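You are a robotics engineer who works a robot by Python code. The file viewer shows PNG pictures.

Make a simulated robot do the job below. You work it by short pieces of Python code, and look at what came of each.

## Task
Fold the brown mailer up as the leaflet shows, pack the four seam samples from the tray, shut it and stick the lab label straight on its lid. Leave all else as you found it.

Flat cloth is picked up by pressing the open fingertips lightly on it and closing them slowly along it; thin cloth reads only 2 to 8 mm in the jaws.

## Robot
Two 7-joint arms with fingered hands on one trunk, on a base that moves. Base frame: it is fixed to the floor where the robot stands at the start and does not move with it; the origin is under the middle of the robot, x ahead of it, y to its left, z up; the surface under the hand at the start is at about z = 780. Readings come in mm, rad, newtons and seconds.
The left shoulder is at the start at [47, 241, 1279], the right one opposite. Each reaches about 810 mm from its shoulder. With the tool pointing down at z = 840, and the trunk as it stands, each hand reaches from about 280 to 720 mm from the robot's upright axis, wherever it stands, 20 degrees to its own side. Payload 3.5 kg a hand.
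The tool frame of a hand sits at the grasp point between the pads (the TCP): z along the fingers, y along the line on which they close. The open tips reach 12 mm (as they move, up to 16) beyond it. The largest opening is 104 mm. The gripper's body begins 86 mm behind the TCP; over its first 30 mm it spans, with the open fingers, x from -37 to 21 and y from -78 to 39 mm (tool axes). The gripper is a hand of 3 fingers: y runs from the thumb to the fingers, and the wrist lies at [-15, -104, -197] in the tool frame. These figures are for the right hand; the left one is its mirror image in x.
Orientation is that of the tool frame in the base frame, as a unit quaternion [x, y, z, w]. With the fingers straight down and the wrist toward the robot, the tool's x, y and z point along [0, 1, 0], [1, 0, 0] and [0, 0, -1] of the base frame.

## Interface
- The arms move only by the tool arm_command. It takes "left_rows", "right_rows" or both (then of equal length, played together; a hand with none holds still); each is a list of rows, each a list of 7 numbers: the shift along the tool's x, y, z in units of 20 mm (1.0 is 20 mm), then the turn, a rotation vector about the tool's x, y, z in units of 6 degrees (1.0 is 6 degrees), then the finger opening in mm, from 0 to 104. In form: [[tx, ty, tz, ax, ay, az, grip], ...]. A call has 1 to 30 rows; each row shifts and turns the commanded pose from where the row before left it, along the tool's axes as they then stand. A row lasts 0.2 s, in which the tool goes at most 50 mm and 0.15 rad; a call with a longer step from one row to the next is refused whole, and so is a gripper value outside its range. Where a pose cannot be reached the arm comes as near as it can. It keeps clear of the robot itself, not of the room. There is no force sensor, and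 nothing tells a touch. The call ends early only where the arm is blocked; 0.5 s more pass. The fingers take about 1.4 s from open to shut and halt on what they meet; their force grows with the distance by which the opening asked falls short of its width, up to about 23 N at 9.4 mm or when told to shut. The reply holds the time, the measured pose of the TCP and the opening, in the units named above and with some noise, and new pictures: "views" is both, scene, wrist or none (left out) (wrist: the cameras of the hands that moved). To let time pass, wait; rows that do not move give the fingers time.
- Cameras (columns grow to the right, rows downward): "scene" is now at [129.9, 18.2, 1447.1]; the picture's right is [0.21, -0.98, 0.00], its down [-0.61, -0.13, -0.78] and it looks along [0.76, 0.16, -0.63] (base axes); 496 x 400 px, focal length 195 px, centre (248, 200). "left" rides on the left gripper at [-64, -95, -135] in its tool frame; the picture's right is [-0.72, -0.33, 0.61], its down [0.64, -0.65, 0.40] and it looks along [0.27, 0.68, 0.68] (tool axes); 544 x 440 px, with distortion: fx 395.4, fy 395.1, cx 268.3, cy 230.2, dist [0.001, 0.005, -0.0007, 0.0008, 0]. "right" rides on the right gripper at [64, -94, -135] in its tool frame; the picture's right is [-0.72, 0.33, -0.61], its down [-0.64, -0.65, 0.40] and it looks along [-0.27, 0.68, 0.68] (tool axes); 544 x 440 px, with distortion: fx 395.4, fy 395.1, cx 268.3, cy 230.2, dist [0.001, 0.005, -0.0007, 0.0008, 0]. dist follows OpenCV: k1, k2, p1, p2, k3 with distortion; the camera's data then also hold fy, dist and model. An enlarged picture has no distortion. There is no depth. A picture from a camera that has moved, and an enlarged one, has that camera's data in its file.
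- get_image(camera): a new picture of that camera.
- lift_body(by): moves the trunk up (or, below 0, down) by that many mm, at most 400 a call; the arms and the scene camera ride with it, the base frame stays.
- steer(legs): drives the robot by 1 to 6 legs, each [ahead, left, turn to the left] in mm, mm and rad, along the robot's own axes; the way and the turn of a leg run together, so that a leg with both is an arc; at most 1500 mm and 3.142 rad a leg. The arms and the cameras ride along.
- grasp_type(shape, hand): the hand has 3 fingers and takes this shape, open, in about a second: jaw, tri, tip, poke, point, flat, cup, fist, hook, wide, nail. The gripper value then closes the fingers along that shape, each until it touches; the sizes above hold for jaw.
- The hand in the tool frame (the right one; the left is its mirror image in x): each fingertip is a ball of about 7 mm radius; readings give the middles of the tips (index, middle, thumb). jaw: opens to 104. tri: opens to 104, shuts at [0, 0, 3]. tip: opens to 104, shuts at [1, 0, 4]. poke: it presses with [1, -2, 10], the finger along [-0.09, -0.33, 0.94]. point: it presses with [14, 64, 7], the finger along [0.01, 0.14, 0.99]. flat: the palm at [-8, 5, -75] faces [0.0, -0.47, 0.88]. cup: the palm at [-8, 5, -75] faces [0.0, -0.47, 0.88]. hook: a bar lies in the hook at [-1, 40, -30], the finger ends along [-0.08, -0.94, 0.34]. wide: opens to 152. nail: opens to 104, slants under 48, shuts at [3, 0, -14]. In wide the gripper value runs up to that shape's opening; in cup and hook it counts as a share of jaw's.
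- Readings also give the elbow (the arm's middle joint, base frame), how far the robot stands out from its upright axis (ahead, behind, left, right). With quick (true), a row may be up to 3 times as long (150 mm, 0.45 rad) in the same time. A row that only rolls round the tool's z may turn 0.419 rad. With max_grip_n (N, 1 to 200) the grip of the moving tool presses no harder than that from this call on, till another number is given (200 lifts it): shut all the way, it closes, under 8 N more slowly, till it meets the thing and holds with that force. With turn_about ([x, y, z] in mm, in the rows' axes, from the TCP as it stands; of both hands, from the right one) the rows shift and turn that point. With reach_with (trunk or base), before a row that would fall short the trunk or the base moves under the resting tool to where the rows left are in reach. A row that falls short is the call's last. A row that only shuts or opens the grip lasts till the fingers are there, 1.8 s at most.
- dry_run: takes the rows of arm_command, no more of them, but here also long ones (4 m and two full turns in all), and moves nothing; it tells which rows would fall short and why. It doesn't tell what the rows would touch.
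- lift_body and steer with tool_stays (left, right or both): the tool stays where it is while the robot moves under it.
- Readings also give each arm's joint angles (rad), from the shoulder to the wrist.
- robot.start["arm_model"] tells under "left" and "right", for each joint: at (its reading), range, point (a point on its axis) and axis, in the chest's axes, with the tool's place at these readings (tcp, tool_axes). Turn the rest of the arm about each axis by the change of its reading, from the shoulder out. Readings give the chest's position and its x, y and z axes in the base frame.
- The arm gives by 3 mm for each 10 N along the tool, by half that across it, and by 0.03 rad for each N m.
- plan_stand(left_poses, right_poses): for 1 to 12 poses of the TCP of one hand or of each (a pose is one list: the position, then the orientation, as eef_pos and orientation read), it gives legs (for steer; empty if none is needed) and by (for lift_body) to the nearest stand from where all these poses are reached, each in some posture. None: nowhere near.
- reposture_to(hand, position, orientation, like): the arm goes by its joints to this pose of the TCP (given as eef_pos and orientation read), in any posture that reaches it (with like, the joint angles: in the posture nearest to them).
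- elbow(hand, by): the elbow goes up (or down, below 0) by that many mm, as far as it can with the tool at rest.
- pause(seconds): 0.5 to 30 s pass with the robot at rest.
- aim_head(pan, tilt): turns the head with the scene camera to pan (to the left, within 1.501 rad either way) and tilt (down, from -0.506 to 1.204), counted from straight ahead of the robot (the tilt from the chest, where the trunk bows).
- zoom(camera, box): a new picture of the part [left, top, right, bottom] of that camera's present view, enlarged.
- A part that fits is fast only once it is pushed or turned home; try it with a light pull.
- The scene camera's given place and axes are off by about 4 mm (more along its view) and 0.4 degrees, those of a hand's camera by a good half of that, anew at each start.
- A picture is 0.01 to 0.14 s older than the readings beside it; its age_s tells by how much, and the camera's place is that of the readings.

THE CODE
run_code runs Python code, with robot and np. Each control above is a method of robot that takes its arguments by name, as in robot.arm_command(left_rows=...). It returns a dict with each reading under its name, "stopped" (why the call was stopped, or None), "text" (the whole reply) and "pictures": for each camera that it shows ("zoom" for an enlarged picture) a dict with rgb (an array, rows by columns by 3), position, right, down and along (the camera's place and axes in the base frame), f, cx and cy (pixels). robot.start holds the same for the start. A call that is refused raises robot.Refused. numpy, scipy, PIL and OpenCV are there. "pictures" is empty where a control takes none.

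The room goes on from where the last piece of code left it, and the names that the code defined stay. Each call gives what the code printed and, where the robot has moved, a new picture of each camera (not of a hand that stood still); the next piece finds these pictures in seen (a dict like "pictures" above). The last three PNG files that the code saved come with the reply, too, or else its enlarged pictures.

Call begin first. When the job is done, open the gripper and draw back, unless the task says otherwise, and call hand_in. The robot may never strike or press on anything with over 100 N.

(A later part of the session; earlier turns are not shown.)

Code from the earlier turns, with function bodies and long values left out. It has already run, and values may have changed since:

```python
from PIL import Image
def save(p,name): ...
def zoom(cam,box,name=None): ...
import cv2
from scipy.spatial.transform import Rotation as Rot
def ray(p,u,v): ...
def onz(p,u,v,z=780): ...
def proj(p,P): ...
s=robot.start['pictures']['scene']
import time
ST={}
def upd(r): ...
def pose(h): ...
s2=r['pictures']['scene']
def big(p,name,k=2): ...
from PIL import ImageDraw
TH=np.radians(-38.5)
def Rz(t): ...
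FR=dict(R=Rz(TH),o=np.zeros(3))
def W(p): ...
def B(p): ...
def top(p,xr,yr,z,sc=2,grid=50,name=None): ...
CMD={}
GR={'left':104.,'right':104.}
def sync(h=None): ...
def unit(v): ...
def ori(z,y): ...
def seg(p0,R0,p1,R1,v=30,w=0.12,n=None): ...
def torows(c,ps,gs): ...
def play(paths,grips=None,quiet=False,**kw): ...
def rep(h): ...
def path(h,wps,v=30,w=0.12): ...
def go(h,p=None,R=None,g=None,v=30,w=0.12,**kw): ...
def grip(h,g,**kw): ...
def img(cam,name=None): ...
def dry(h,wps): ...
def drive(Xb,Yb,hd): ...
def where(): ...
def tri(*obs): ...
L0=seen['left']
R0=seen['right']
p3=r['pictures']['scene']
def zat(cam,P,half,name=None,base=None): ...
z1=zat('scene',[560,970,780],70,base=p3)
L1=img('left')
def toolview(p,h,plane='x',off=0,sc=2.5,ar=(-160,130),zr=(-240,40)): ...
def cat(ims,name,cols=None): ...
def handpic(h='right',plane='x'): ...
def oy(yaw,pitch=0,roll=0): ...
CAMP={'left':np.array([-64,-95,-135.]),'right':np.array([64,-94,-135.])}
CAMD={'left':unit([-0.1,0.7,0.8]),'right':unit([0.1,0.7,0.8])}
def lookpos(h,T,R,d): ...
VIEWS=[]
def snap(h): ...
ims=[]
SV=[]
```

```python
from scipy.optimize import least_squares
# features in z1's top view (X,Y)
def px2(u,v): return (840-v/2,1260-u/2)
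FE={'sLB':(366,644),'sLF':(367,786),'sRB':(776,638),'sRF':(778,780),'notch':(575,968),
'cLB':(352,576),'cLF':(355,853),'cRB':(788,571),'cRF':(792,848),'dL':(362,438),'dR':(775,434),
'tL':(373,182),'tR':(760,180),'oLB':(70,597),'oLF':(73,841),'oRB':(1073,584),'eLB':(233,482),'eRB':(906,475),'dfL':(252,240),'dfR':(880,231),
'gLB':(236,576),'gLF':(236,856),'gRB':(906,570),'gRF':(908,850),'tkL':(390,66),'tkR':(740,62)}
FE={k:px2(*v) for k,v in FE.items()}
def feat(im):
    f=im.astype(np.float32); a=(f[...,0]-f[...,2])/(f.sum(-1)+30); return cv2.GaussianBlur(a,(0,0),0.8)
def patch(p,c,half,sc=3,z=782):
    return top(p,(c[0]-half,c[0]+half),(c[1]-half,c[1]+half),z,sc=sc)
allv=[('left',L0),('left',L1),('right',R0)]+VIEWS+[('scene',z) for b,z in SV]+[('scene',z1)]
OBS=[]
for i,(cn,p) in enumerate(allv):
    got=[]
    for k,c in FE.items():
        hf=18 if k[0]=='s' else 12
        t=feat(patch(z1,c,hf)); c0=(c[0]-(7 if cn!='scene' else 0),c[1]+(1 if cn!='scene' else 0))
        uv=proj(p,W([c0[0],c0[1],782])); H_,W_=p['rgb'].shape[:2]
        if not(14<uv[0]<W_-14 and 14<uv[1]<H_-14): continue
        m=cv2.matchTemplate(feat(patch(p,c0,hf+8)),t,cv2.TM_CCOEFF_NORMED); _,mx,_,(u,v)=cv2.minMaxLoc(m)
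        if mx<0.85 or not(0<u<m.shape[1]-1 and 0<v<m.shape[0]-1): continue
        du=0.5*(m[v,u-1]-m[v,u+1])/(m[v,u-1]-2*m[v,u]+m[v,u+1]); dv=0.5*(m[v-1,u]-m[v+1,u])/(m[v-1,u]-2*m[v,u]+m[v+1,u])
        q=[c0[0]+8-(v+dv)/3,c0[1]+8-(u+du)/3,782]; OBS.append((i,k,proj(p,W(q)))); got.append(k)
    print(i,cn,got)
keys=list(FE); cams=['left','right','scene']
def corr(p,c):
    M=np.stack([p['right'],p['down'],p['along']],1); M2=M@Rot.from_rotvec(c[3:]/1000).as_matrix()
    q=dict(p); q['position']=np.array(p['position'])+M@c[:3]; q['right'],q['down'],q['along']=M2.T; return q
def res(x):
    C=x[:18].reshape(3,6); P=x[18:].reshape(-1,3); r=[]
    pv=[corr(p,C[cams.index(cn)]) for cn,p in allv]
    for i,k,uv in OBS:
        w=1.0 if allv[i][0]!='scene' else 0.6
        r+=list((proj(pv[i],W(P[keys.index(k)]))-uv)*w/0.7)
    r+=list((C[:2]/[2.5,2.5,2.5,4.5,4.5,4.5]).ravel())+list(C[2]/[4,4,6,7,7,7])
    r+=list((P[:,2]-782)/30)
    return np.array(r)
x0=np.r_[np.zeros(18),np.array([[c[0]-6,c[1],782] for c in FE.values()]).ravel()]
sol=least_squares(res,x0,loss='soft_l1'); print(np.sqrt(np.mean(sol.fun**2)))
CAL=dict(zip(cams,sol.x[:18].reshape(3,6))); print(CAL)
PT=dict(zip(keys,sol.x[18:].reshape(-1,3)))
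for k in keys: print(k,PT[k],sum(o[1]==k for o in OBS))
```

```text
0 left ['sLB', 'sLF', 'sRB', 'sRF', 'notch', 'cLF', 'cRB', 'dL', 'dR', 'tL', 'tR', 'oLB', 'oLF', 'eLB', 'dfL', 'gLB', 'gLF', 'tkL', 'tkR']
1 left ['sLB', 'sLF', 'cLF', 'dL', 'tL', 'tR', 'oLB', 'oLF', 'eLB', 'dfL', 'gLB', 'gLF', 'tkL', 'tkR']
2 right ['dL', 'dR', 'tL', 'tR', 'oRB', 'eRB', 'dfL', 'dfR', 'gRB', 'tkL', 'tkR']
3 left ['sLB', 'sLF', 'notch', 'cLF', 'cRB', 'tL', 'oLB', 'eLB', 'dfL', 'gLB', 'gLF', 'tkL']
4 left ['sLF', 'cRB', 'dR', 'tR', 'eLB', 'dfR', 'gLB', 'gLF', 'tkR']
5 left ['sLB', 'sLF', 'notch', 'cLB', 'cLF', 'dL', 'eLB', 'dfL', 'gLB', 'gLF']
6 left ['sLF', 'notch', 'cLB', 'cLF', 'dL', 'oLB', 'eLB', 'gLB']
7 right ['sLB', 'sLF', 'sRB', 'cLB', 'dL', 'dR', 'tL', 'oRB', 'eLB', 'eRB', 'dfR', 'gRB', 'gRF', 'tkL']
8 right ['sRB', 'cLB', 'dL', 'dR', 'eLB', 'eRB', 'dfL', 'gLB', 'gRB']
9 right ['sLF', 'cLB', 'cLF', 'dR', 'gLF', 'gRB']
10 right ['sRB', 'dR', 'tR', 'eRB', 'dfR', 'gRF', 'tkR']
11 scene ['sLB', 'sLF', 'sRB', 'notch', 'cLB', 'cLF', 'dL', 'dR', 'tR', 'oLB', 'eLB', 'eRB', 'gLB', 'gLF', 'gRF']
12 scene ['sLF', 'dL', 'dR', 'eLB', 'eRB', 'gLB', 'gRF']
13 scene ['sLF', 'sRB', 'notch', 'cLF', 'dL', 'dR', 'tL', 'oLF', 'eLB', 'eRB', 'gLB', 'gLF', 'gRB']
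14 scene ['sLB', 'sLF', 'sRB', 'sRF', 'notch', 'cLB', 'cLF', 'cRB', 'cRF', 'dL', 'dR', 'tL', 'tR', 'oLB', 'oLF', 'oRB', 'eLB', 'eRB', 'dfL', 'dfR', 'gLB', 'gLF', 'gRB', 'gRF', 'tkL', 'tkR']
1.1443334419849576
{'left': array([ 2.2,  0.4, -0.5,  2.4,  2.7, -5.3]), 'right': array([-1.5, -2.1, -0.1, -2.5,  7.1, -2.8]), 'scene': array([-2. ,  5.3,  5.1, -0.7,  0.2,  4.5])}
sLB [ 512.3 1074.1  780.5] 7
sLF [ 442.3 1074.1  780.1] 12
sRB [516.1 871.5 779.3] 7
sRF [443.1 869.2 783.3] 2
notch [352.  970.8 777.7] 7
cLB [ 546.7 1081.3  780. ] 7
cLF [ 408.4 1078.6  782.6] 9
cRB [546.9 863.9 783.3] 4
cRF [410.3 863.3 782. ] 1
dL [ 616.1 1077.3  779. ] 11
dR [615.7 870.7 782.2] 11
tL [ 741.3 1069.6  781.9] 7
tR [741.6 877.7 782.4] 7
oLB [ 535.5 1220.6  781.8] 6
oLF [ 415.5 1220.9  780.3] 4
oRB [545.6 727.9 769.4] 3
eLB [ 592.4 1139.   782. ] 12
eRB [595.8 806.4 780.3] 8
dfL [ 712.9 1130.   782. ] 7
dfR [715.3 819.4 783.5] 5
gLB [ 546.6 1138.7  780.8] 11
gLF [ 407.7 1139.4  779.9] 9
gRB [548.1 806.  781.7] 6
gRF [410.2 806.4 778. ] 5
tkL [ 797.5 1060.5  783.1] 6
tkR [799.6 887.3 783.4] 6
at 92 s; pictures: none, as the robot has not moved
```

```python
def fix(p,cam):
    if p.get('fixed'): return p
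    q=corr(p,CAL[cam]); q['fixed']=True; q['cam']=cam; return q
def img(cam,name=None):
    r=robot.get_image(camera=cam); p=fix(r['pictures'][cam],cam)
    if name: save(p,name)
    return p
def zoom(cam,box,name=None):
    z=fix(robot.zoom(camera=cam,box=[float(b) for b in box])['pictures']['zoom'],cam)
    if name: save(z,name)
    return z
def BN(pbase): return np.asarray(pbase,float)@Rz(TH)      # base -> bench
BOX=dict(X=477.8,Y=972.4,a=0.4)
def setbox(X=None,Y=None,a=None):
    for k,v in (('X',X),('Y',Y),('a',a)):
        if v is not None: BOX[k]=float(v)
    FR['R']=Rz(TH+np.radians(BOX['a'])); FR['o']=Rz(TH)@np.array([BOX['X'],BOX['Y'],0])
def fromBench(p): return B(Rz(TH)@np.asarray(p,float))
setbox()
ZB=781.
ANG=dict(F=0,K=0,FL=0,FR=0,KL=0,KR=0,SL=0,SR=0,TL=0,TR=0,IL=0,IR=0,LID=0,TUCK=0,DL=0,DR=0)
def child(T,o,d,ang):
    "frame of a panel hinged at o (2d in parent), running out along d; local x out, z inner face normal"
    d=np.array([d[0],d[1],0.]); z=np.array([0,0,1.]); a=np.radians(ang)
    x=d*np.cos(a)+z*np.sin(a); n=z*np.cos(a)-d*np.sin(a); M=np.eye(4); M[:3,0]=x; M[:3,2]=n; M[:3,1]=np.cross(n,x); M[:2,3]=o
    return T@M
def frames(A):
    T={'base':np.eye(4)}; T['base'][2,3]=ZB
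    T['F']=child(T['base'],(-67.3,0),(-1,0),A['F']); T['K']=child(T['base'],(67.3,0),(1,0),A['K'])
    T['FL']=child(T['F'],(0,-106),(0,-1),A['FL']); T['FR']=child(T['F'],(0,106),(0,1),A['FR'])
    T['KL']=child(T['K'],(0,106),(0,1),A['KL']); T['KR']=child(T['K'],(0,-106),(0,-1),A['KR'])
    for s,k in ((1,'L'),(-1,'R')):
        T['S'+k]=child(T['base'],(0,108.5*s),(0,s),A['S'+k]); T['T'+k]=child(T['S'+k],(69,0),(1,0),A['T'+k]); T['I'+k]=child(T['T'+k],(6.5,0),(1,0),A['I'+k])
    T['LID']=child(T['K'],(68,0),(1,0),A['LID']); T['TUCK']=child(T['LID'],(129.5,0),(1,0),A['TUCK'])
    T['DL']=child(T['LID'],(0,98),(0,1),A['DL']); T['DR']=child(T['LID'],(0,-98),(0,-1),A['DR'])
    return T
def rect(l,w): return [(0,-w),(l,-w),(l,w),(0,w)]
ear=[(0,2.5),(59,2.5),(62,6),(62,50),(39,63),(0,65)]; dust=[(0,1),(12,3),(28,14),(44,33),(59,57),(59,103),(0,123)]
mir=lambda P:[(a,-b) for a,b in P]
POLY={'base':[(-67.3,-108.5),(67.3,-108.5),(67.3,108.5),(-67.3,108.5)],'F':[(0,-106),(68,-106),(68,-11),(60,-7),(57,0),(60,7),(68,11),(68,106),(0,106)],'K':rect(68,106),
'FL':ear,'FR':mir(ear),'KL':mir(ear),'KR':ear,'LID':rect(129.5,98),'TUCK':[(0,-93),(45,-93),(57,-88),(63,-76),(63,76),(57,88),(45,93),(0,93)],'DL':mir(dust),'DR':dust}
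for k in 'LR':
    POLY['S'+k]=rect(69,68); POLY['T'+k]=rect(6.5,63.5); POLY['I'+k]=[(0,-63.5),(66,-61),(66,-47),(69,-46),(69,-24),(66,-23),(66,23),(69,24),(69,46),(66,47),(66,61),(0,63.5)]
SLOTS=[[(sx*21.5,sy*99.7),(sx*49,sy*99.7),(sx*49,sy*104.3),(sx*21.5,sy*104.3)] for sx in(1,-1) for sy in(1,-1)]
def pp(name,pts,A=None):
    T=frames(A or ANG)[name]; P=np.atleast_2d(np.array(pts,float))
    if P.shape[1]==2: P=np.c_[P,np.zeros(len(P))]
    return P@T[:3,:3].T+T[:3,3]
def over(p,A=None,k=2,only=None,pts=()):
    A={**ANG,**(A or {})}
    I=Image.fromarray(np.asarray(p['rgb']).astype(np.uint8)); I=I.resize((int(I.width*k),int(I.height*k)),Image.LANCZOS); d=ImageDraw.Draw(I,'RGBA')
    def dr(P,c):
        Pw=W(P)
        if ((Pw-p['position'])@p['along']).min()<20: return
        uv=(proj(p,Pw)+0.5)*k; d.line([tuple(x) for x in uv]+[tuple(uv[0])],fill=c,width=1)
    for n in POLY:
        if only is None or n in only: dr(pp(n,POLY[n],A),(0,255,255,200) if n in('base','F','K','SL','SR','LID') else (255,0,255,200))
    for sl in SLOTS: dr(pp('base',sl,A),(0,255,0,200))
    for q in pts:
        u,v=(proj(p,W(q))+0.5)*k; d.ellipse([u-3,v-3,u+3,v+3],outline=(255,0,0))
    return I
def tips(h):
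    p,R=pose(h); return B(p+R.apply(np.array(ST[h+'_fingertips'],float)))
def clearpt(P):
    X,Y,Z=P
    def bx(lo,hi): return np.linalg.norm(np.maximum(0,np.maximum(np.array(lo)-P,P-np.array(hi))))
    o=np.array([468,562,780.]); a=np.array([75,-420,0.]); b=np.array([141,20,268.]); u=np.clip((P-o)@a/(a@a),0,1); v=np.clip((P-o)@b/(b@b),0,1)
    return dict(cab=min(bx([-700,890,0],[20,1400,965]),bx([0,940,860],[80,1350,940]),bx([-700,950,0],[-60,1400,1030])),leaf=np.linalg.norm(P-o-a*u-b*v),wall=min(850-X,1350-Y),disp=bx([610,645,780],[760,780,850]),bench=bx([352,-300,740],[860,1330,780]))
def clear(h):
    p,R=pose(h); m=1 if h=='right' else -1; el=BN(ST[h+'_elbow']); wr=BN(p+R.apply([-15*m,-104,-197])); out={}
    pts=[(el+(wr-el)*t,55) for t in np.linspace(0,1,8)]+[(BN(p+R.apply([64*m,-94,-135])),25),(BN(p+R.apply([-8*m,-50,-135])),40),(BN(p+R.apply([0,25,-90])),28)]
    for P,r in pts:
        for k,v in clearpt(P).items(): out[k]=min(out.get(k,1e9),v-r)
    return {k:int(v) for k,v in out.items() if v<60}
def rep(h):
    p,R=pose(h); print(h,'at',B(p),'err',B(p)-B(CMD[h][0]),'rot',np.degrees((CMD[h][1].inv()*R).as_rotvec()),'grip',ST[h+'_grip_width'],'elb',BN(ST[h+'_elbow']).round(),clear(h))
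rep('left');rep('right')
cat([over(fix(VIEWS[1][1],'left'),k=1.5),over(fix(VIEWS[4][1],'right'),k=1.5),over(fix(z1,'scene'),k=1.5),over(fix(L0,'left'),k=1.5)],'a.png',2)
```

```text
left at [-146.8  158.5 1020.3] err [-0.1 -0.1  0.3] rot [ 0.4 -0.5  0.2] grip 103.8 elb [ -49. 1169. 1266.] {}
right at [ -28.7 -233.  1047. ] err [ 0.7 -0.8 -3. ] rot [ 0.1 -0.1 -0.1] grip 97.1 elb [ 519.  441. 1217.] {}
at 92 s; pictures: a.png
```

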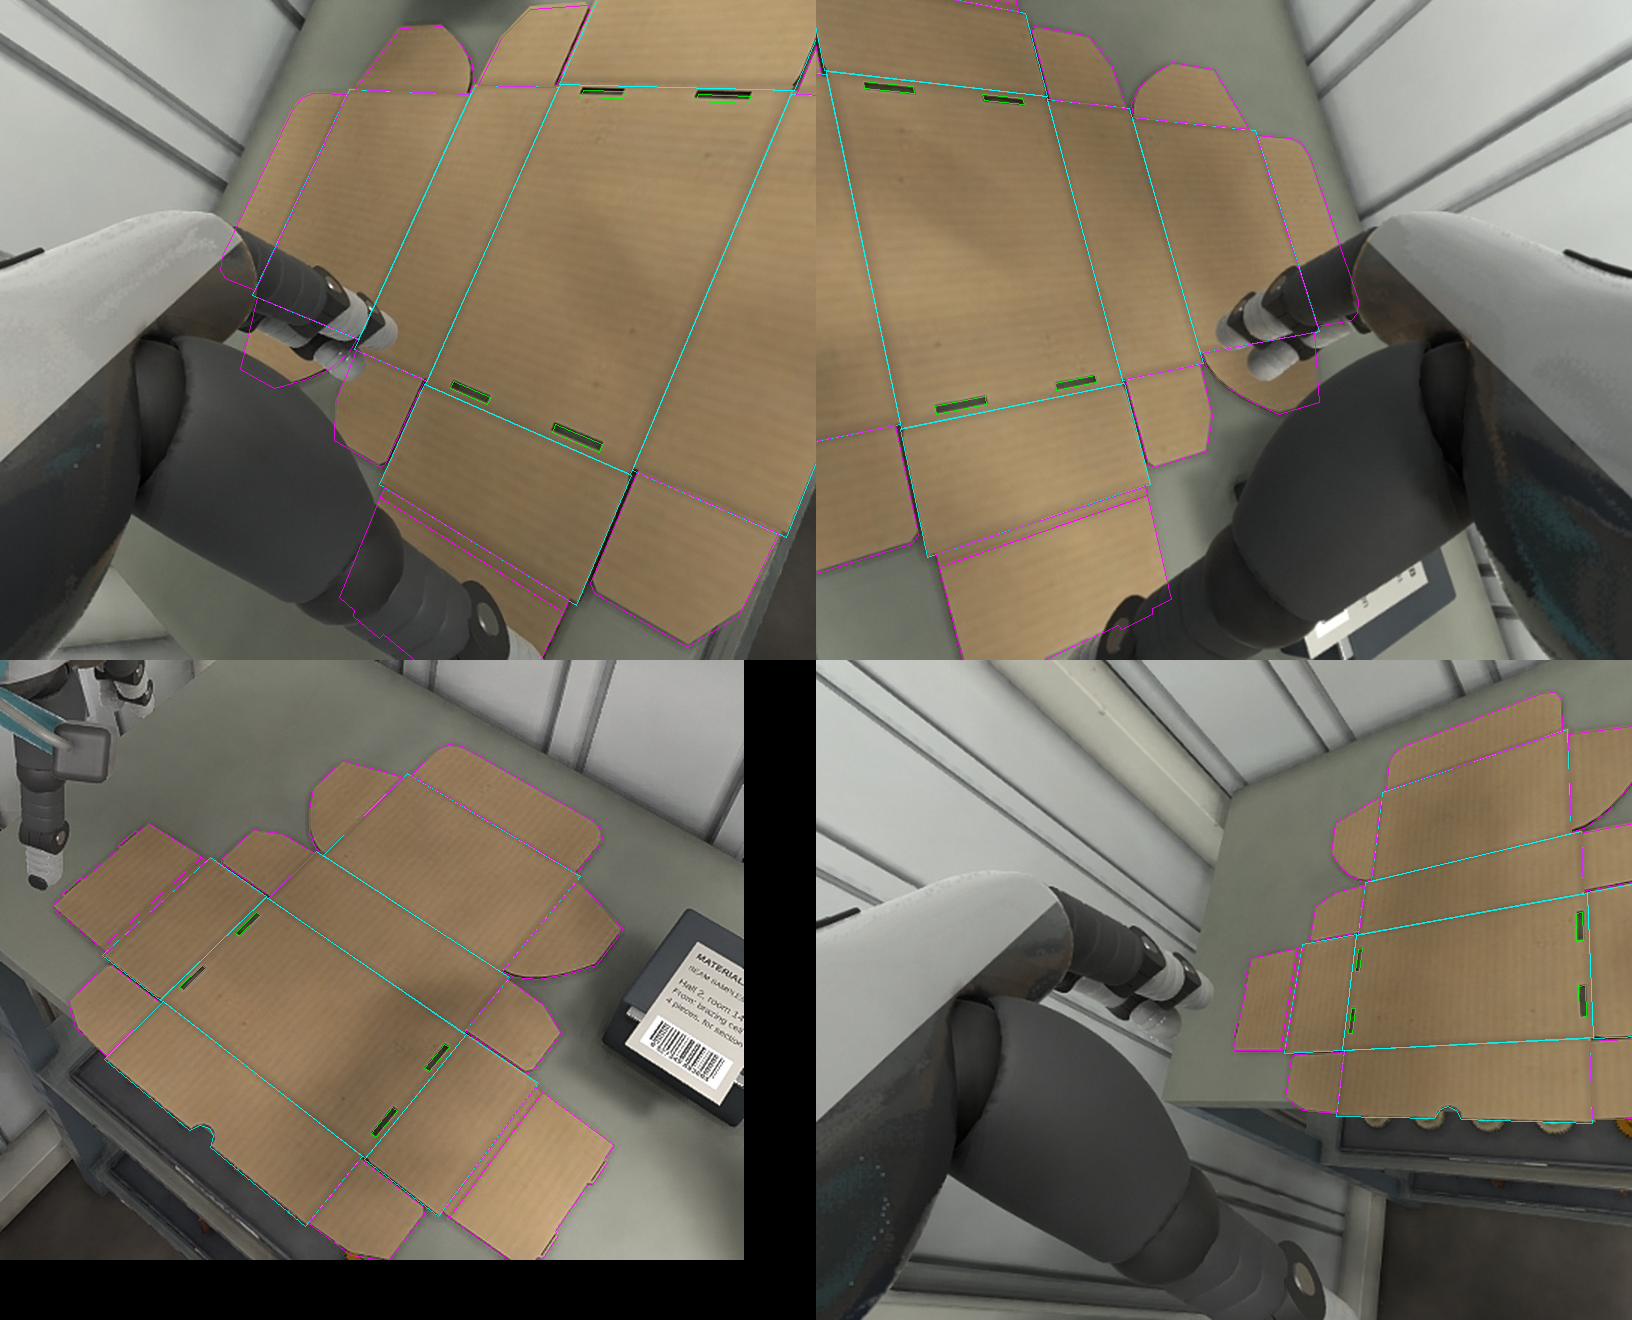

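```python
print(ST['right_fingertips'])
upd(robot.lift_body(by=-40)); sync()
go('right',[20,-50,900],oy(70),g=20)
for i in range(3): grip('right',20)
print(ST['right_fingertips'],ST['chest position'])
go('right',[20,-50,800])
for z in (796,794,792,790,788,786):
    go('right',[20,-50,z],quiet=True); print(z,B(pose('right')[0]),tips('right')[:,2],ST['right_fingertips'])
```

```text
[[7.1, 59.2, 2.7], [-11.0, 59.1, 4.2], [-0.2, -59.4, 0.4]]
right at [ 23.7 -52.8 900.5] err [ 3.7 -2.8  0.5] rot [ 0.3 -0.2  0.3] grip 21.3 elb [ 455.  539. 1091.] {}
right at [ 23.8 -52.5 900.4] err [ 3.8 -2.5  0.4] rot [ 0.2 -0.1  0.3] grip 17.7 elb [ 455.  539. 1091.] {}
right at [ 23.8 -52.5 900.4] err [ 3.8 -2.5  0.4] rot [ 0.2 -0.1  0.5] grip 17.1 elb [ 455.  539. 1091.] {}
right at [ 23.8 -52.6 900.4] err [ 3.8 -2.6  0.4] rot [ 0.2 -0.1  0.5] grip 17.1 elb [ 455.  539. 1091.] {}
[[5.8, 16.2, 4.6], [-11.2, 17.2, 3.8], [-0.2, -17.6, 3.4]] [506.5, 440.3, 1290.6]
right at [ 19.2 -50.9 801.4] err [-0.8 -0.9  1.4] rot [ 0.2 -0.1  0.3] grip 17.5 elb [ 424.  552. 1073.] {}
796 [ 20.1 -51.4 796.8] [792.1 793.  793.5] [[5.8, 16.2, 4.6], [-11.2, 17.2, 3.8], [-0.2, -17.6, 3.4]]
794 [ 20.7 -50.5 795.8] [791.9 792.  792.5] [[5.5, 15.2, 3.8], [-11.2, 17.2, 3.8], [-0.2, -17.6, 3.4]]
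792 [ 20.9 -50.2 795.7] [791.3 791.9 792.4] [[5.7, 15.7, 4.3], [-11.2, 17.2, 3.8], [-0.2, -17.6, 3.4]]
790 [ 21.1 -50.  793. ] [788.7 789.2 789.6] [[5.7, 15.7, 4.3], [-11.2, 17.2, 3.8], [-0.2, -18.7, 3.4]]
788 [ 21.8 -49.2 795. ] [791.6 791.2 792.3] [[6.2, 16.2, 3.4], [-11.2, 17.2, 3.8], [0.4, -16.1, 2.7]]
786 [ 21.6 -47.7 795.4] [791.6 791.6 792.9] [[6.2, 16.5, 3.8], [-11.2, 17.2, 3.8], [-0.2, -18.5, 2.5]]
at 103 s; pictures: scene, right, left
```

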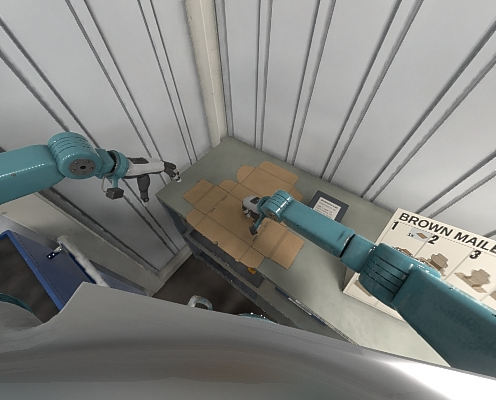

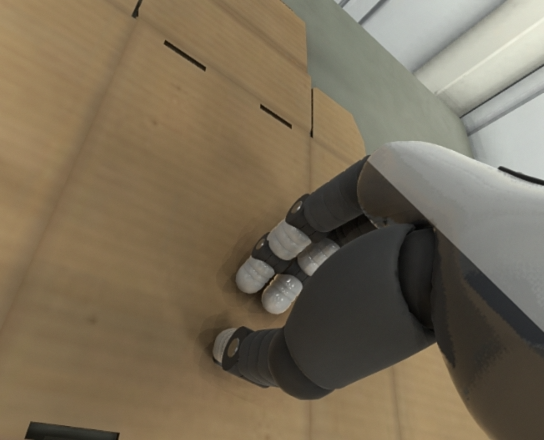

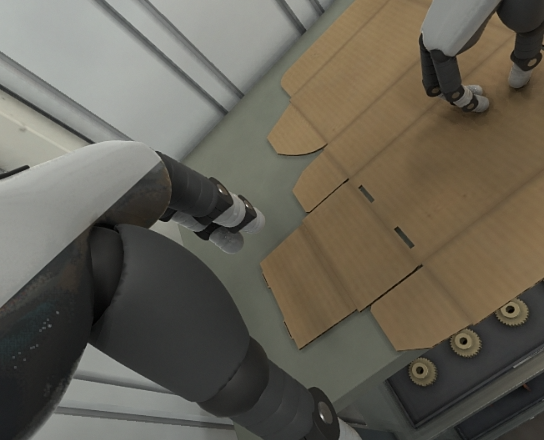

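```python
go('right',[20,-50,792]); grip('right',20)
go('right',[20,-50,800]); grip('right',20)
go('right',[20,-50,792])
upd(robot.grasp_type(shape='nail',hand='left')); grip('left',46); print(ST['left_fingertips'])
Rn=oy(15,25)
go('left',[-170,70,900],Rn)
print(tips('left'))
print(fromBench([352,1030,780]))
```

```text
right at [ 22.5 -49.3 795.7] err [2.5 0.7 3.7] rot [ 0.  -0.2  0.3] grip 23.0 elb [ 421.  557. 1071.] {}
right at [ 21.8 -49.2 796.2] err [1.8 0.8 4.2] rot [-0.  -0.   0.3] grip 19.8 elb [ 422.  554. 1069.] {}
right at [ 20.5 -50.6 799.2] err [ 0.5 -0.6 -0.8] rot [ 0.3 -0.2  0.3] grip 21.6 elb [ 426.  553. 1071.] {}
right at [ 20.6 -50.5 799.4] err [ 0.6 -0.5 -0.6] rot [ 0.3 -0.2  0.3] grip 22.0 elb [ 426.  553. 1071.] {}
right at [ 22.2 -50.9 794.8] err [ 2.2 -0.9  2.8] rot [ 0.1 -0.1  0.3] grip 22.3 elb [ 425.  558. 1069.] {}
left at [-146.6  159.1  979.6] err [-1.3 -0.6 -0.4] rot [ 0.1  0.  -0. ] grip 48.7 elb [ -48. 1169. 1223.] {}
[[-0.9, 28.5, -14.1], [8.8, -2.9, -46.6], [-0.7, -33.1, -10.9]]
left at [-167.3   71.4  899.5] err [ 2.7  1.4 -0.5] rot [ 0.3  0.3 -0.1] grip 46.2 elb [-125. 1080. 1120.] {'cab': 11}
[[-146.1   75.7  924.5]
 [-192.5   73.6  940.6]
 [-200.1   61.3  900. ]]
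[-125.4   58.5  780. ]
at 111 s; pictures: scene, right, left
```

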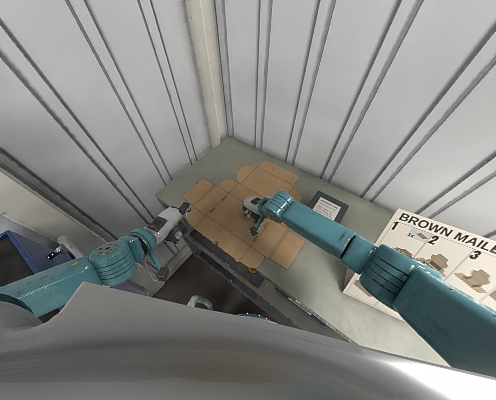

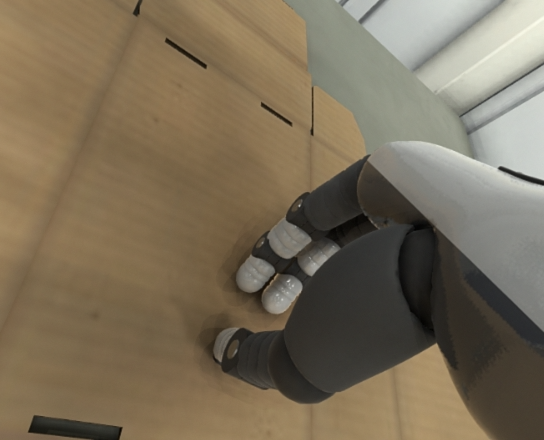

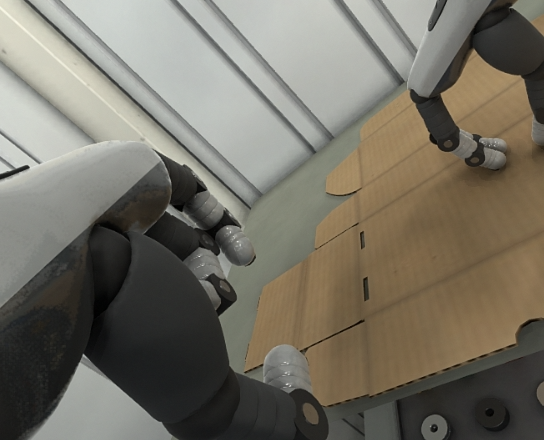

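```python
go('right',[20,-50,860],v=15)
go('left',[-110,90,920],oy(10))
upd(robot.grasp_type(shape='jaw',hand='left')); grip('left',20,quiet=True)
Rn=oy(50,25)
go('right',[-60,-130,900],oy(60,10))
upd(robot.grasp_type(shape='nail',hand='right')); grip('right',46,quiet=True); print(ST['right_fingertips'])
go('right',[-150,-75,850],Rn)
go('left',[30,60,830]); go('left',[30,60,800],v=10); go('left',[30,60,792],v=4)
def view(name='a.png',A=None,T=(0,0,800),half=50,k=2,ov=True,pts=()):
    z=zat('scene',T,half); I=over(z,A,k=k,pts=pts) if ov else over(z,A,k=k,only=[],pts=pts)
    if name: I.save(name)
    return z
view(pts=list(tips('left'))+list(tips('right')));
```

```text
right at [ 20.7 -50.5 860.9] err [ 0.7 -0.5  0.9] rot [ 0.1 -0.1  0.3] grip 19.5 elb [ 443.  544. 1082.] {}
left at [-109.7   90.1  920.1] err [0.3 0.1 0.1] rot [ 0.2 -0.  -0.2] grip 46.2 elb [  -7. 1141. 1134.] {}
right at [ -57.5 -130.1  899.9] err [ 2.5 -0.1 -0.1] rot [ 0.  -0.1  0.2] grip 19.5 elb [ 405.  441. 1035.] {}
[[1.2, 29.0, -14.5], [-9.2, -4.4, -47.8], [1.2, -30.6, -14.0]]
right at [-148.5  -75.9  850. ] err [ 1.5 -0.9  0. ] rot [ 0.3 -0.1  0.4] grip 44.5 elb [298. 481. 993.] {}
left at [ 30.4  59.2 830.7] err [ 0.4 -0.8  0.7] rot [ 0.2 -0.  -0.2] grip 20.4 elb [ 128. 1066. 1064.] {}
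left at [ 29.6  60.1 798.9] err [-0.4  0.1 -1.1] rot [ 0.1  0.1 -0.2] grip 20.4 elb [ 133. 1058. 1058.] {}
left at [ 30.7  59.7 794.3] err [ 0.7 -0.3  2.3] rot [-0.1 -0.1 -0.3] grip 20.6 elb [ 130. 1055. 1054.] {}
at 125 s; pictures: scene, right, left, a.png
```

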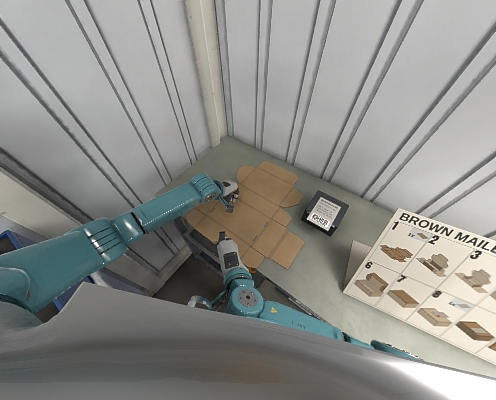

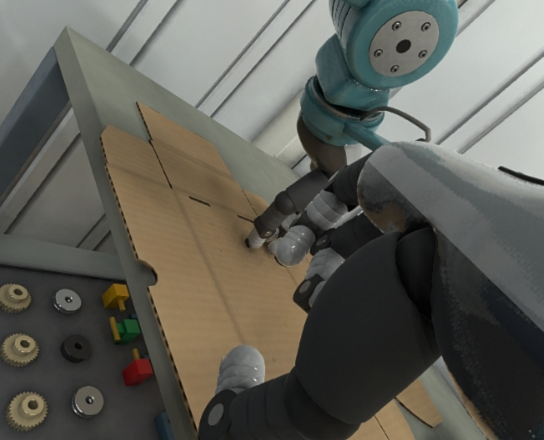

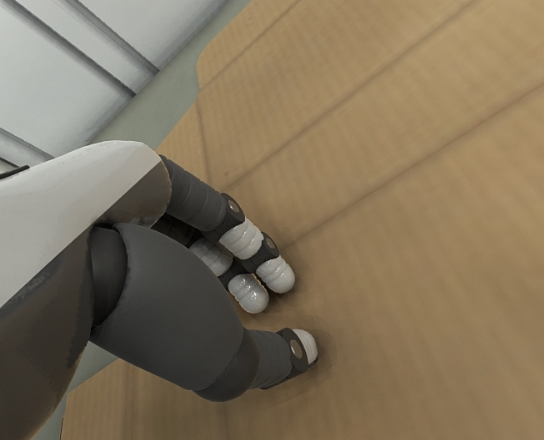

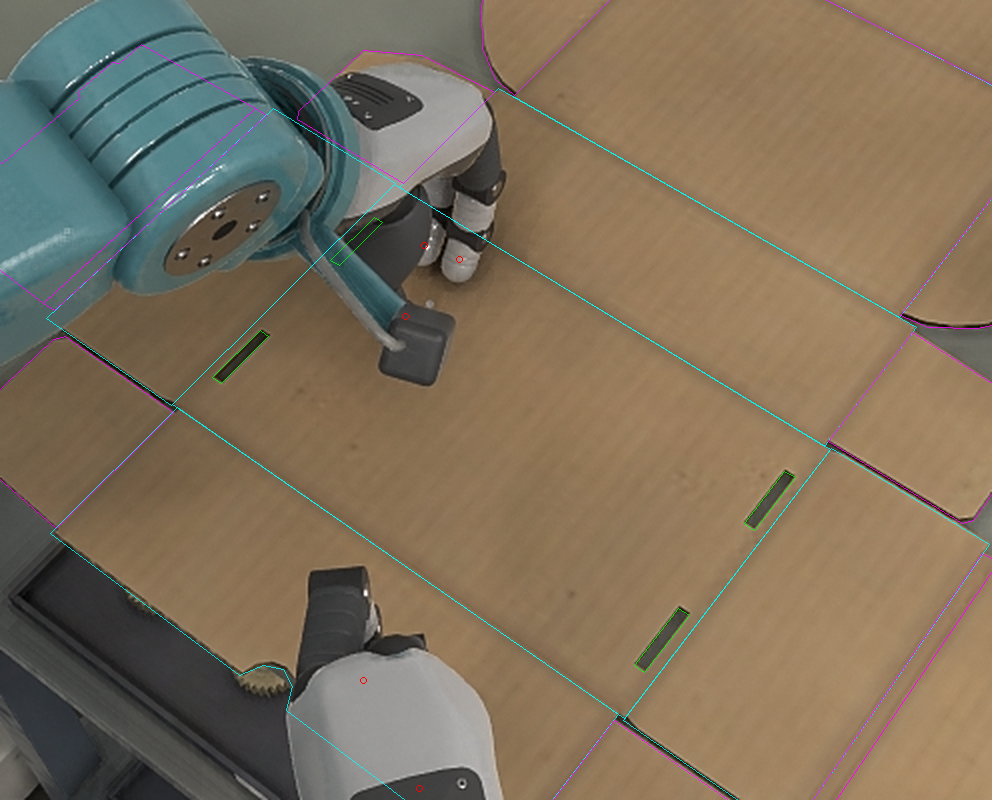

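```python
def at(P,R,pt): return B(W(P)-R.apply(np.asarray(pt,float)))
TH_N=np.array([1.2,-30.6,-14.0])
Rn=oy(35,27)
go('right',at([-160,-65,800],Rn,TH_N),Rn,v=15)
go('right',at([-155,-60,769],Rn,TH_N),v=8); print(tips('right'))
go('right',at([-137,-50,769],Rn,TH_N),v=4); print(tips('right'))
go('right',at([-137,-50,783],Rn,TH_N),v=4); print(tips('right'))
view(pts=list(tips('right')),T=(-60,0,790),half=60);
```

```text
right at [-129.4  -45.6  802.8] err [2.4 1.1 1.4] rot [-0.   0.1 -0.1] grip 44.5 elb [ 319.  564. 1018.] {}
right at [-127.8  -44.1  785.7] err [-1.  -2.4 15.3] rot [-0.   0.1 -0.1] grip 44.5 elb [ 333.  591. 1035.] {}
[[-112.2  -31.7  811.7]
 [-142.4  -65.8  826.8]
 [-156.3  -62.3  784.2]]
right at [-111.4  -34.8  787.2] err [-2.6 -3.1 16.8] rot [ 0.1 -0.  -0. ] grip 47.7 elb [ 334.  594. 1036.] {}
[[ -95.8  -22.4  813.2]
 [-126.   -56.4  828.3]
 [-140.   -53.   785.7]]
right at [-110.   -34.7  801.8] err [-1.2 -3.  17.4] rot [ 0.1 -0.   0.1] grip 45.6 elb [ 330.  576. 1026.] {}
[[ -94.4  -22.4  827.8]
 [-124.6  -56.3  842.9]
 [-139.2  -53.4  800.9]]
at 133 s; pictures: scene, right, a.png
```

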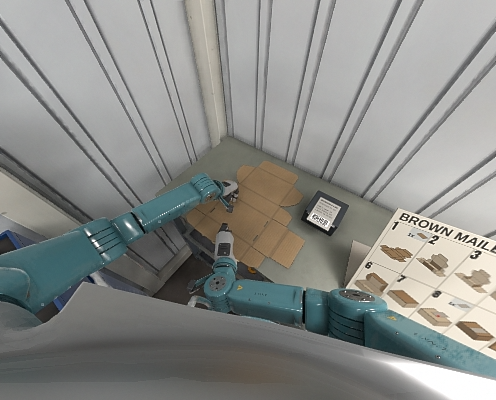

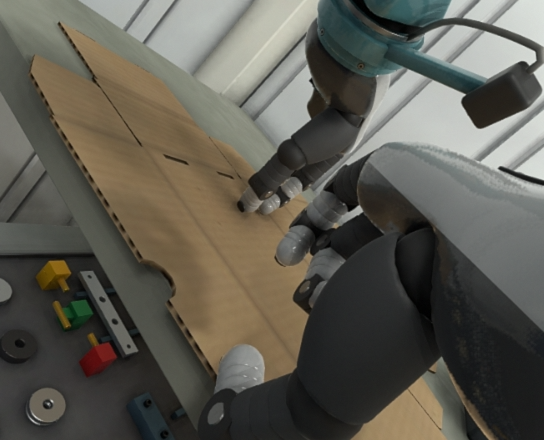

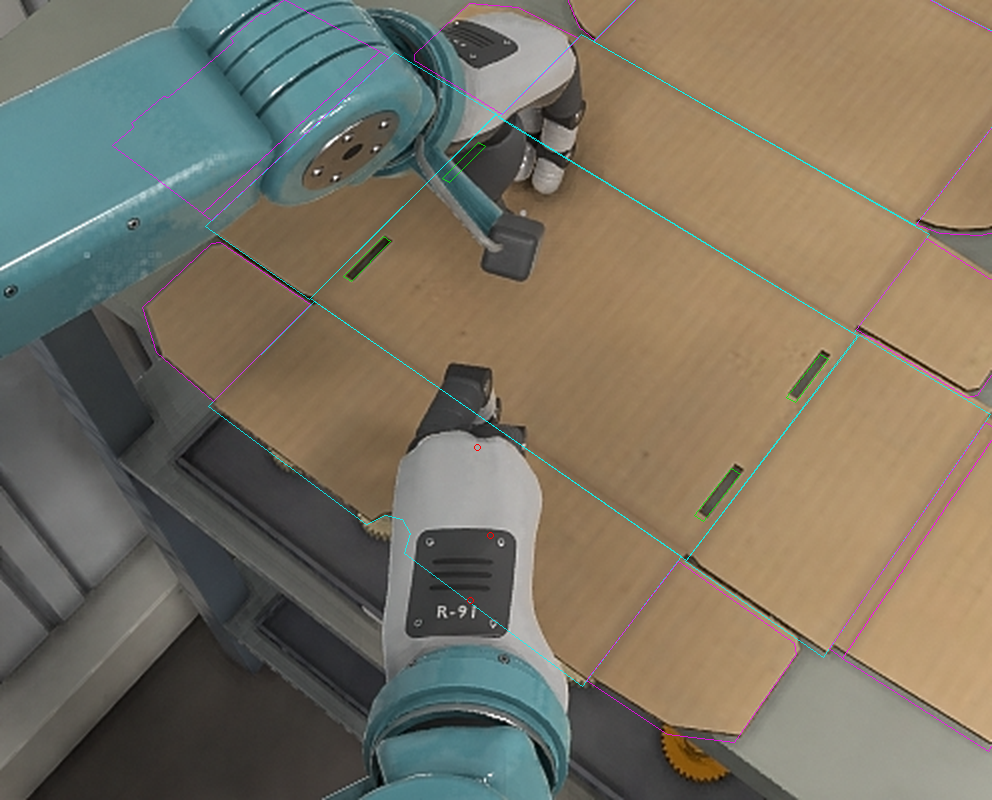

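```python
print(ST['text'])
sync('right')
dry('right',[(at([-155,-60,800],Rn,TH_N),Rn),(at([-155,-60,785],Rn,TH_N),Rn),(at([-155,-60,765],Rn,TH_N),Rn)]);
```

```text
time: 132.7
left_eef_pos: [1041.2, 491.3, 795.1]
left_orientation: [0.856, 0.516, 0.0, 0.002]
left_grip_width: 20.0
left_shape: jaw
left_fingertips: [[-5.3, 16.8, 3.7], [10.8, 16.4, 3.7], [1.1, -18.1, 3.3]]
left_joint angles: [0.602, 0.452, -0.874, 1.328, 0.408, -0.82, 0.48]
left_elbow: [759.9, 742.1, 1057.3]
right_eef_pos: [871.3, 504.1, 801.8]
right_orientation: [0.706, 0.668, 0.16, 0.169]
right_grip_width: 45.6
right_shape: nail
right_fingertips: [[1.2, 29.5, -14.2], [-9.3, -3.1, -47.7], [1.4, -31.3, -14.9]]
right_joint angles: [0.55, -0.161, -1.707, 1.178, -0.644, -1.307, 1.742]
right_elbow: [616.9, 245.7, 1025.6]
right joints allow a turn about the tool's z of: [0.0, -1.92]
trunk travel left (down, up): [-384.0, 370.0]
robot x, y, heading: [480.6, 442.6, -0.226]
stands out: [593.0, 240.0, 431.0, 301.0]
chest position: [505.7, 439.6, 1288.7]
chest axes: [[0.9719, -0.2249, -0.0696], [0.2255, 0.9742, 0.0001], [0.0677, -0.0158, 0.9976]]
head pan, tilt: [0.202, 0.948]
right hand would fall short: row 2, 3 (row 2: the arm would meet the robot's body; short by 15.0 mm and 0.0 rad; the last pose is in reach with the trunk moved by -50.0 mm; with reach_with the robot looks for a place from which the rows are in reach)
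right fingertips at the last pose, as now bent (base frame): [[873.0, 509.0, 792.0], [829.0, 502.0, 806.0], [819.0, 512.0, 765.0]]
at 133 s; pictures: scene
```

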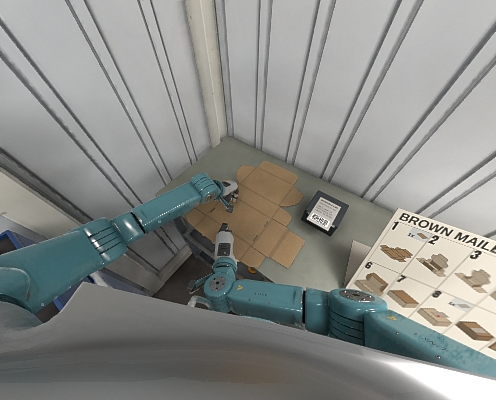

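```python
def play(paths,grips=None,quiet=False,check=True,**kw):
    grips=grips or {}
    n=max(len(v) for v in paths.values()); P={};G={}
    for h,v in paths.items():
        P[h]=list(v)+[v[-1]]*(n-len(v))
        g=grips.get(h); g=GR[h] if g is None else g
        g=list(g) if np.ndim(g) else [g]
        G[h]=g+[g[-1]]*(n-len(g))
    for i in range(0,n,30):
        a={h+'_rows':torows(CMD[h],P[h][i:i+30],G[h][i:i+30]) for h in P}
        if check:
            t=robot.dry_run(**a)['text']
            if 'fall short' in t: raise RuntimeError('DRY: '+t[:600])
        r=upd(robot.arm_command(**a,**kw))
        for h in P: CMD[h]=P[h][min(n,i+30)-1]; GR[h]=float(G[h][min(n,i+30)-1])
        extra=[l for l in r['text'].split('\n') if not l.split(':')[0] in r and 'joints allow' not in l]
        if extra: print('NOTE',extra)
        if r.get('stopped') or 'short' in r['text']:
            for h in P: sync(h); rep(h)
            raise RuntimeError('stopped')
    if not quiet:
        for h in P: rep(h)
    return r
go('right',at([-160,-65,815],Rn,TH_N),Rn,v=10)
go('left',[30,60,810],v=6)
r=upd(robot.lift_body(by=-70,tool_stays='both')); sync(); rep('left'); rep('right'); where()
dry('right',[(at([-155,-60,800],Rn,TH_N),Rn),(at([-155,-60,765],Rn,TH_N),Rn),(at([-137,-50,765],Rn,TH_N),Rn)]);
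```

```text
right at [-132.   -47.   815.8] err [-0.2 -0.3 -0.6] rot [ 0.  -0.1 -0. ] grip 45.6 elb [ 317.  561. 1017.] {}
left at [ 29.2  60.8 809.7] err [-0.8  0.8 -0.3] rot [-0.  -0.  -0.3] grip 22.4 elb [ 128. 1061. 1059.] {}
left at [ 28.9  60.7 809.9] err [0. 0. 0.] rot [0. 0. 0.] grip 22.5 elb [ 127. 1088. 1014.] {'cab': 32}
right at [-130.4  -46.1  816.1] err [0. 0. 0.] rot [0. 0. 0.] grip 45.6 elb [332. 558. 952.] {}
robot (bench) [100.6 645.6   0. ] 25.5511538300434 chest [518.9, 437.2, 1232.7]
every row is in reach
right fingertips at the last pose, as now bent (base frame): [[893.0, 506.0, 793.0], [848.0, 498.0, 807.0], [838.0, 509.0, 766.0]]
at 136 s; pictures: scene, right, left
```

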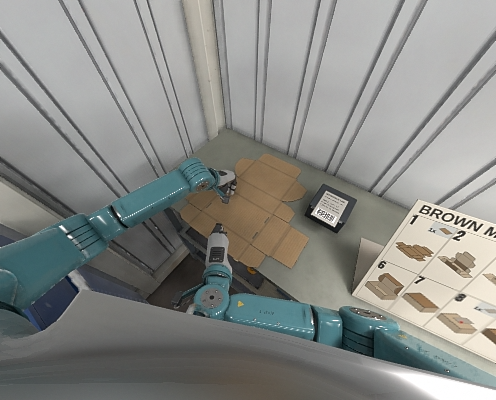

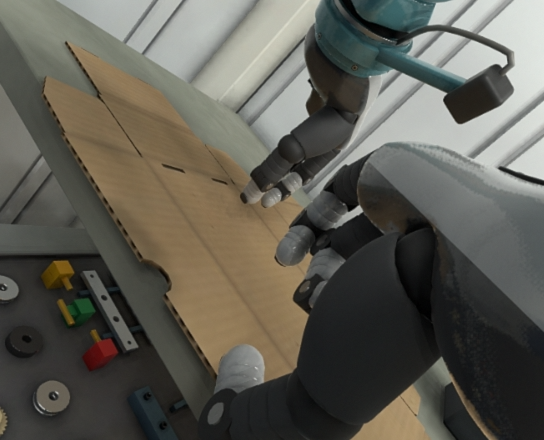

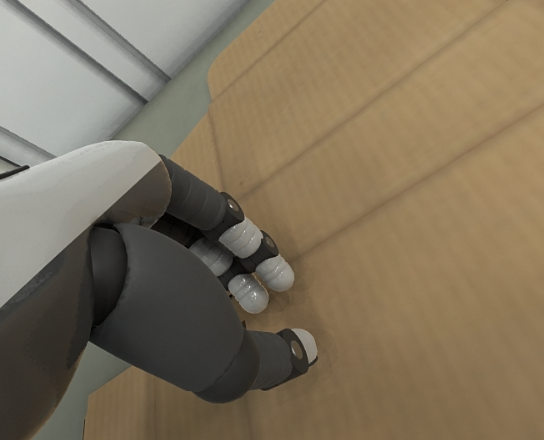

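```python
go('left',[30,60,792],v=4)
go('right',at([-155,-60,768],Rn,TH_N),v=8); print(tips('right'))
go('right',at([-137,-50,768],Rn,TH_N),v=4); print(tips('right'))
go('right',at([-137,-50,783],Rn,TH_N),v=4); print(tips('right'))
view(pts=list(tips('right')),T=(-60,0,790),half=60);
```

```text
left at [ 29.9  60.1 794.4] err [-0.1  0.1  2.4] rot [ 0.1 -0.1  0. ] grip 23.2 elb [ 128. 1081. 1009.] {'cab': 29}
right at [-128.   -43.   769.9] err [-1.2 -1.3  0.5] rot [0. 0. 0.] grip 45.6 elb [320. 559. 951.] {'bench': 55}
[[-112.5  -30.6  795.9]
 [-142.7  -64.6  811. ]
 [-157.2  -61.7  769. ]]
right at [-111.   -32.4  769.1] err [-2.3 -0.7 -0.3] rot [0. 0. 0.] grip 45.6 elb [324. 563. 955.] {'bench': 52}
[[ -95.5  -20.   795.1]
 [-125.7  -54.   810.2]
 [-140.2  -51.1  768.2]]
right at [-110.1  -33.2  784.9] err [-1.4 -1.5  0.5] rot [0. 0. 0.] grip 45.6 elb [335. 566. 956.] {}
[[ -94.6  -20.8  810.9]
 [-124.8  -54.8  826. ]
 [-139.3  -51.9  784. ]]
at 143 s; pictures: scene, right, left, a.png
```

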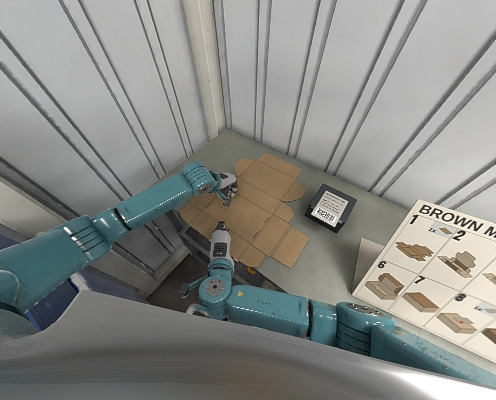

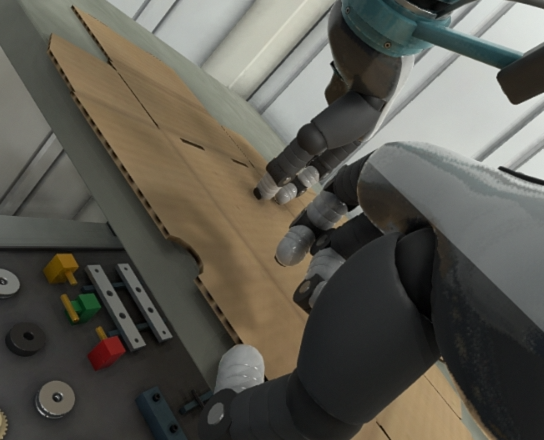

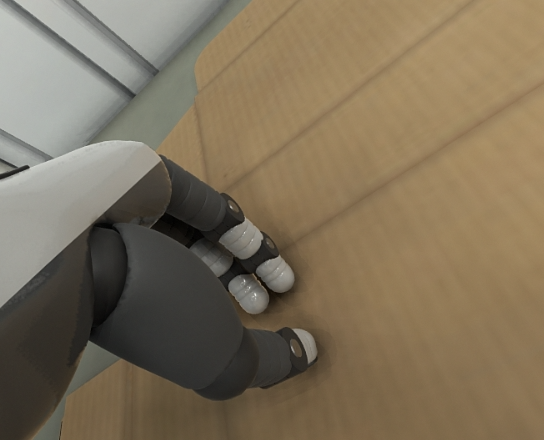

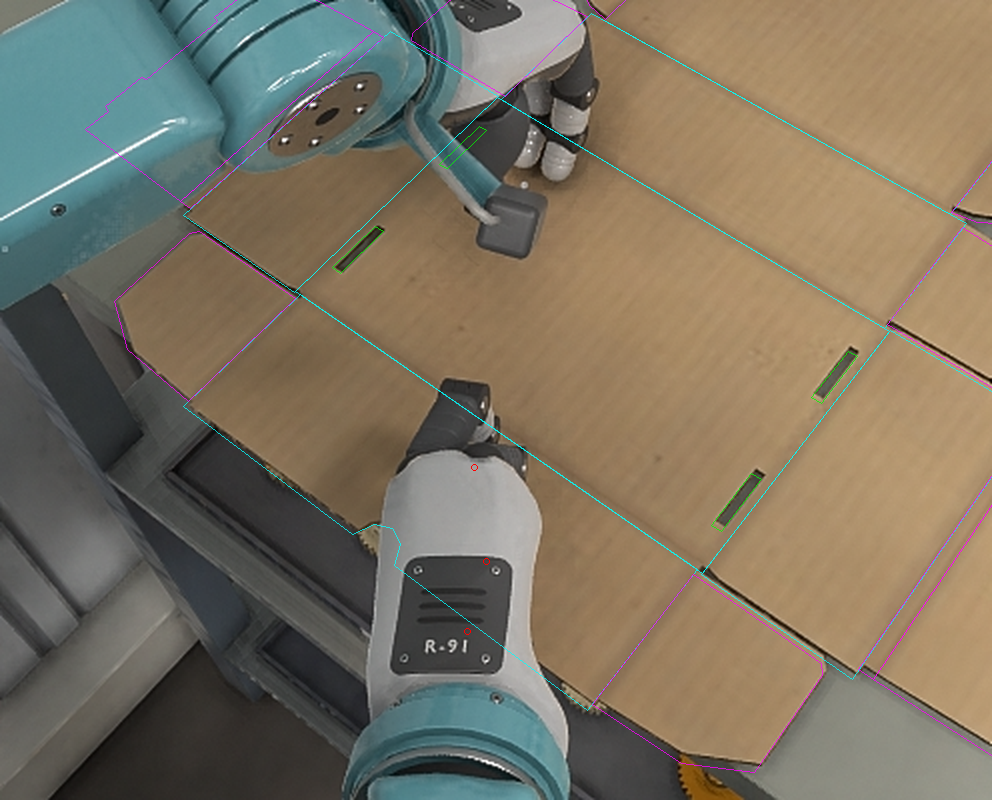

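```python
z=zoom('right',[130,240,330,402]); over(z,{'F':5},only=['F','base'],k=1.6,pts=list(tips('right'))).save('a.png')
z=zoom('right',[20,10,260,204]); over(z,{'F':0},k=1.6).save('b.png')
```

```text
at 143 s; pictures: a.png, b.png
```

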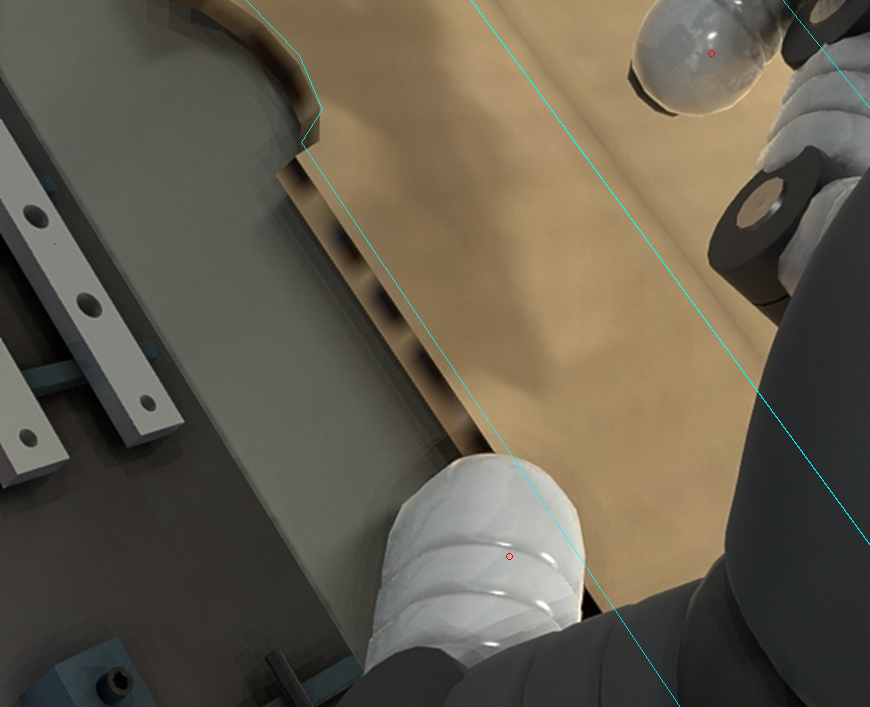

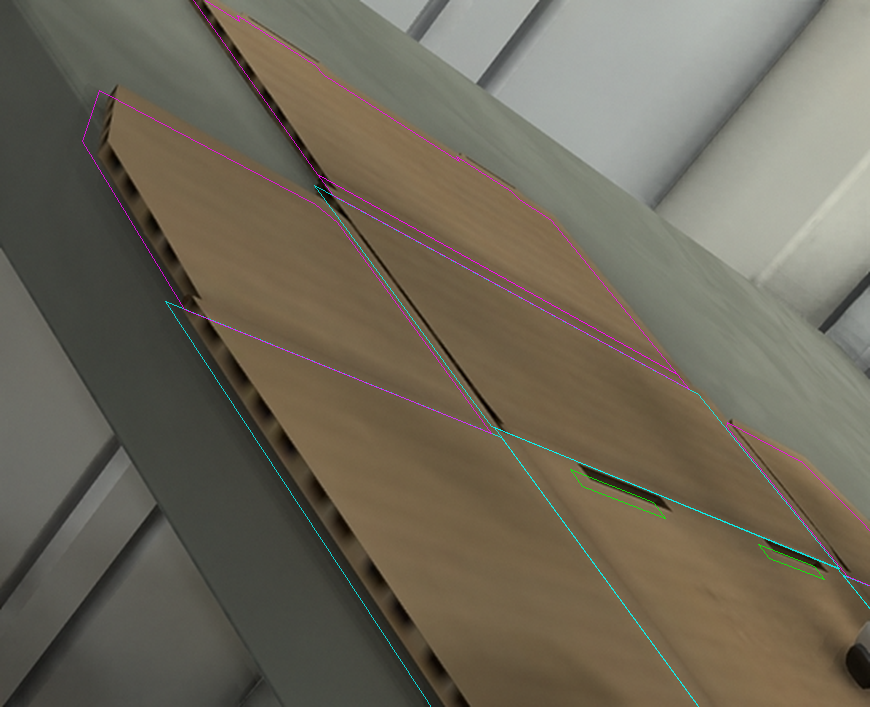

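```python
ZB=782.5
go('right',at([-140,-50,768],Rn,TH_N),v=5,quiet=True)
go('right',at([-133,-48,768],Rn,TH_N),v=3); print(tips('right')[2])
go('right',at([-133,-48,784],Rn,TH_N),v=3); print(tips('right')[2])
go('right',at([-128,-48,792],Rn,TH_N),v=3); print(tips('right')[2])
z=zoom('right',[20,100,400,408]); over(z,{'F':15},only=['F','base'],k=1.6,pts=list(tips('right'))).save('a.png')
```

```text
right at [-105.2  -31.2  772. ] err [-0.4 -1.5  2.6] rot [0. 0. 0.] grip 45.6 elb [329. 568. 958.] {'bench': 55}
[-134.4  -50.   771.1]
right at [-107.2  -30.1  785.5] err [-2.4 -0.4  0.1] rot [-0.3  0.1  0.1] grip 46.1 elb [333. 566. 958.] {}
[-136.4  -48.8  784.4]
right at [-102.2  -31.   794.3] err [-2.4 -1.3  0.9] rot [-0.3  0.1  0.1] grip 45.9 elb [338. 566. 960.] {}
[-131.4  -49.7  793.2]
at 148 s; pictures: scene, right, a.png
```

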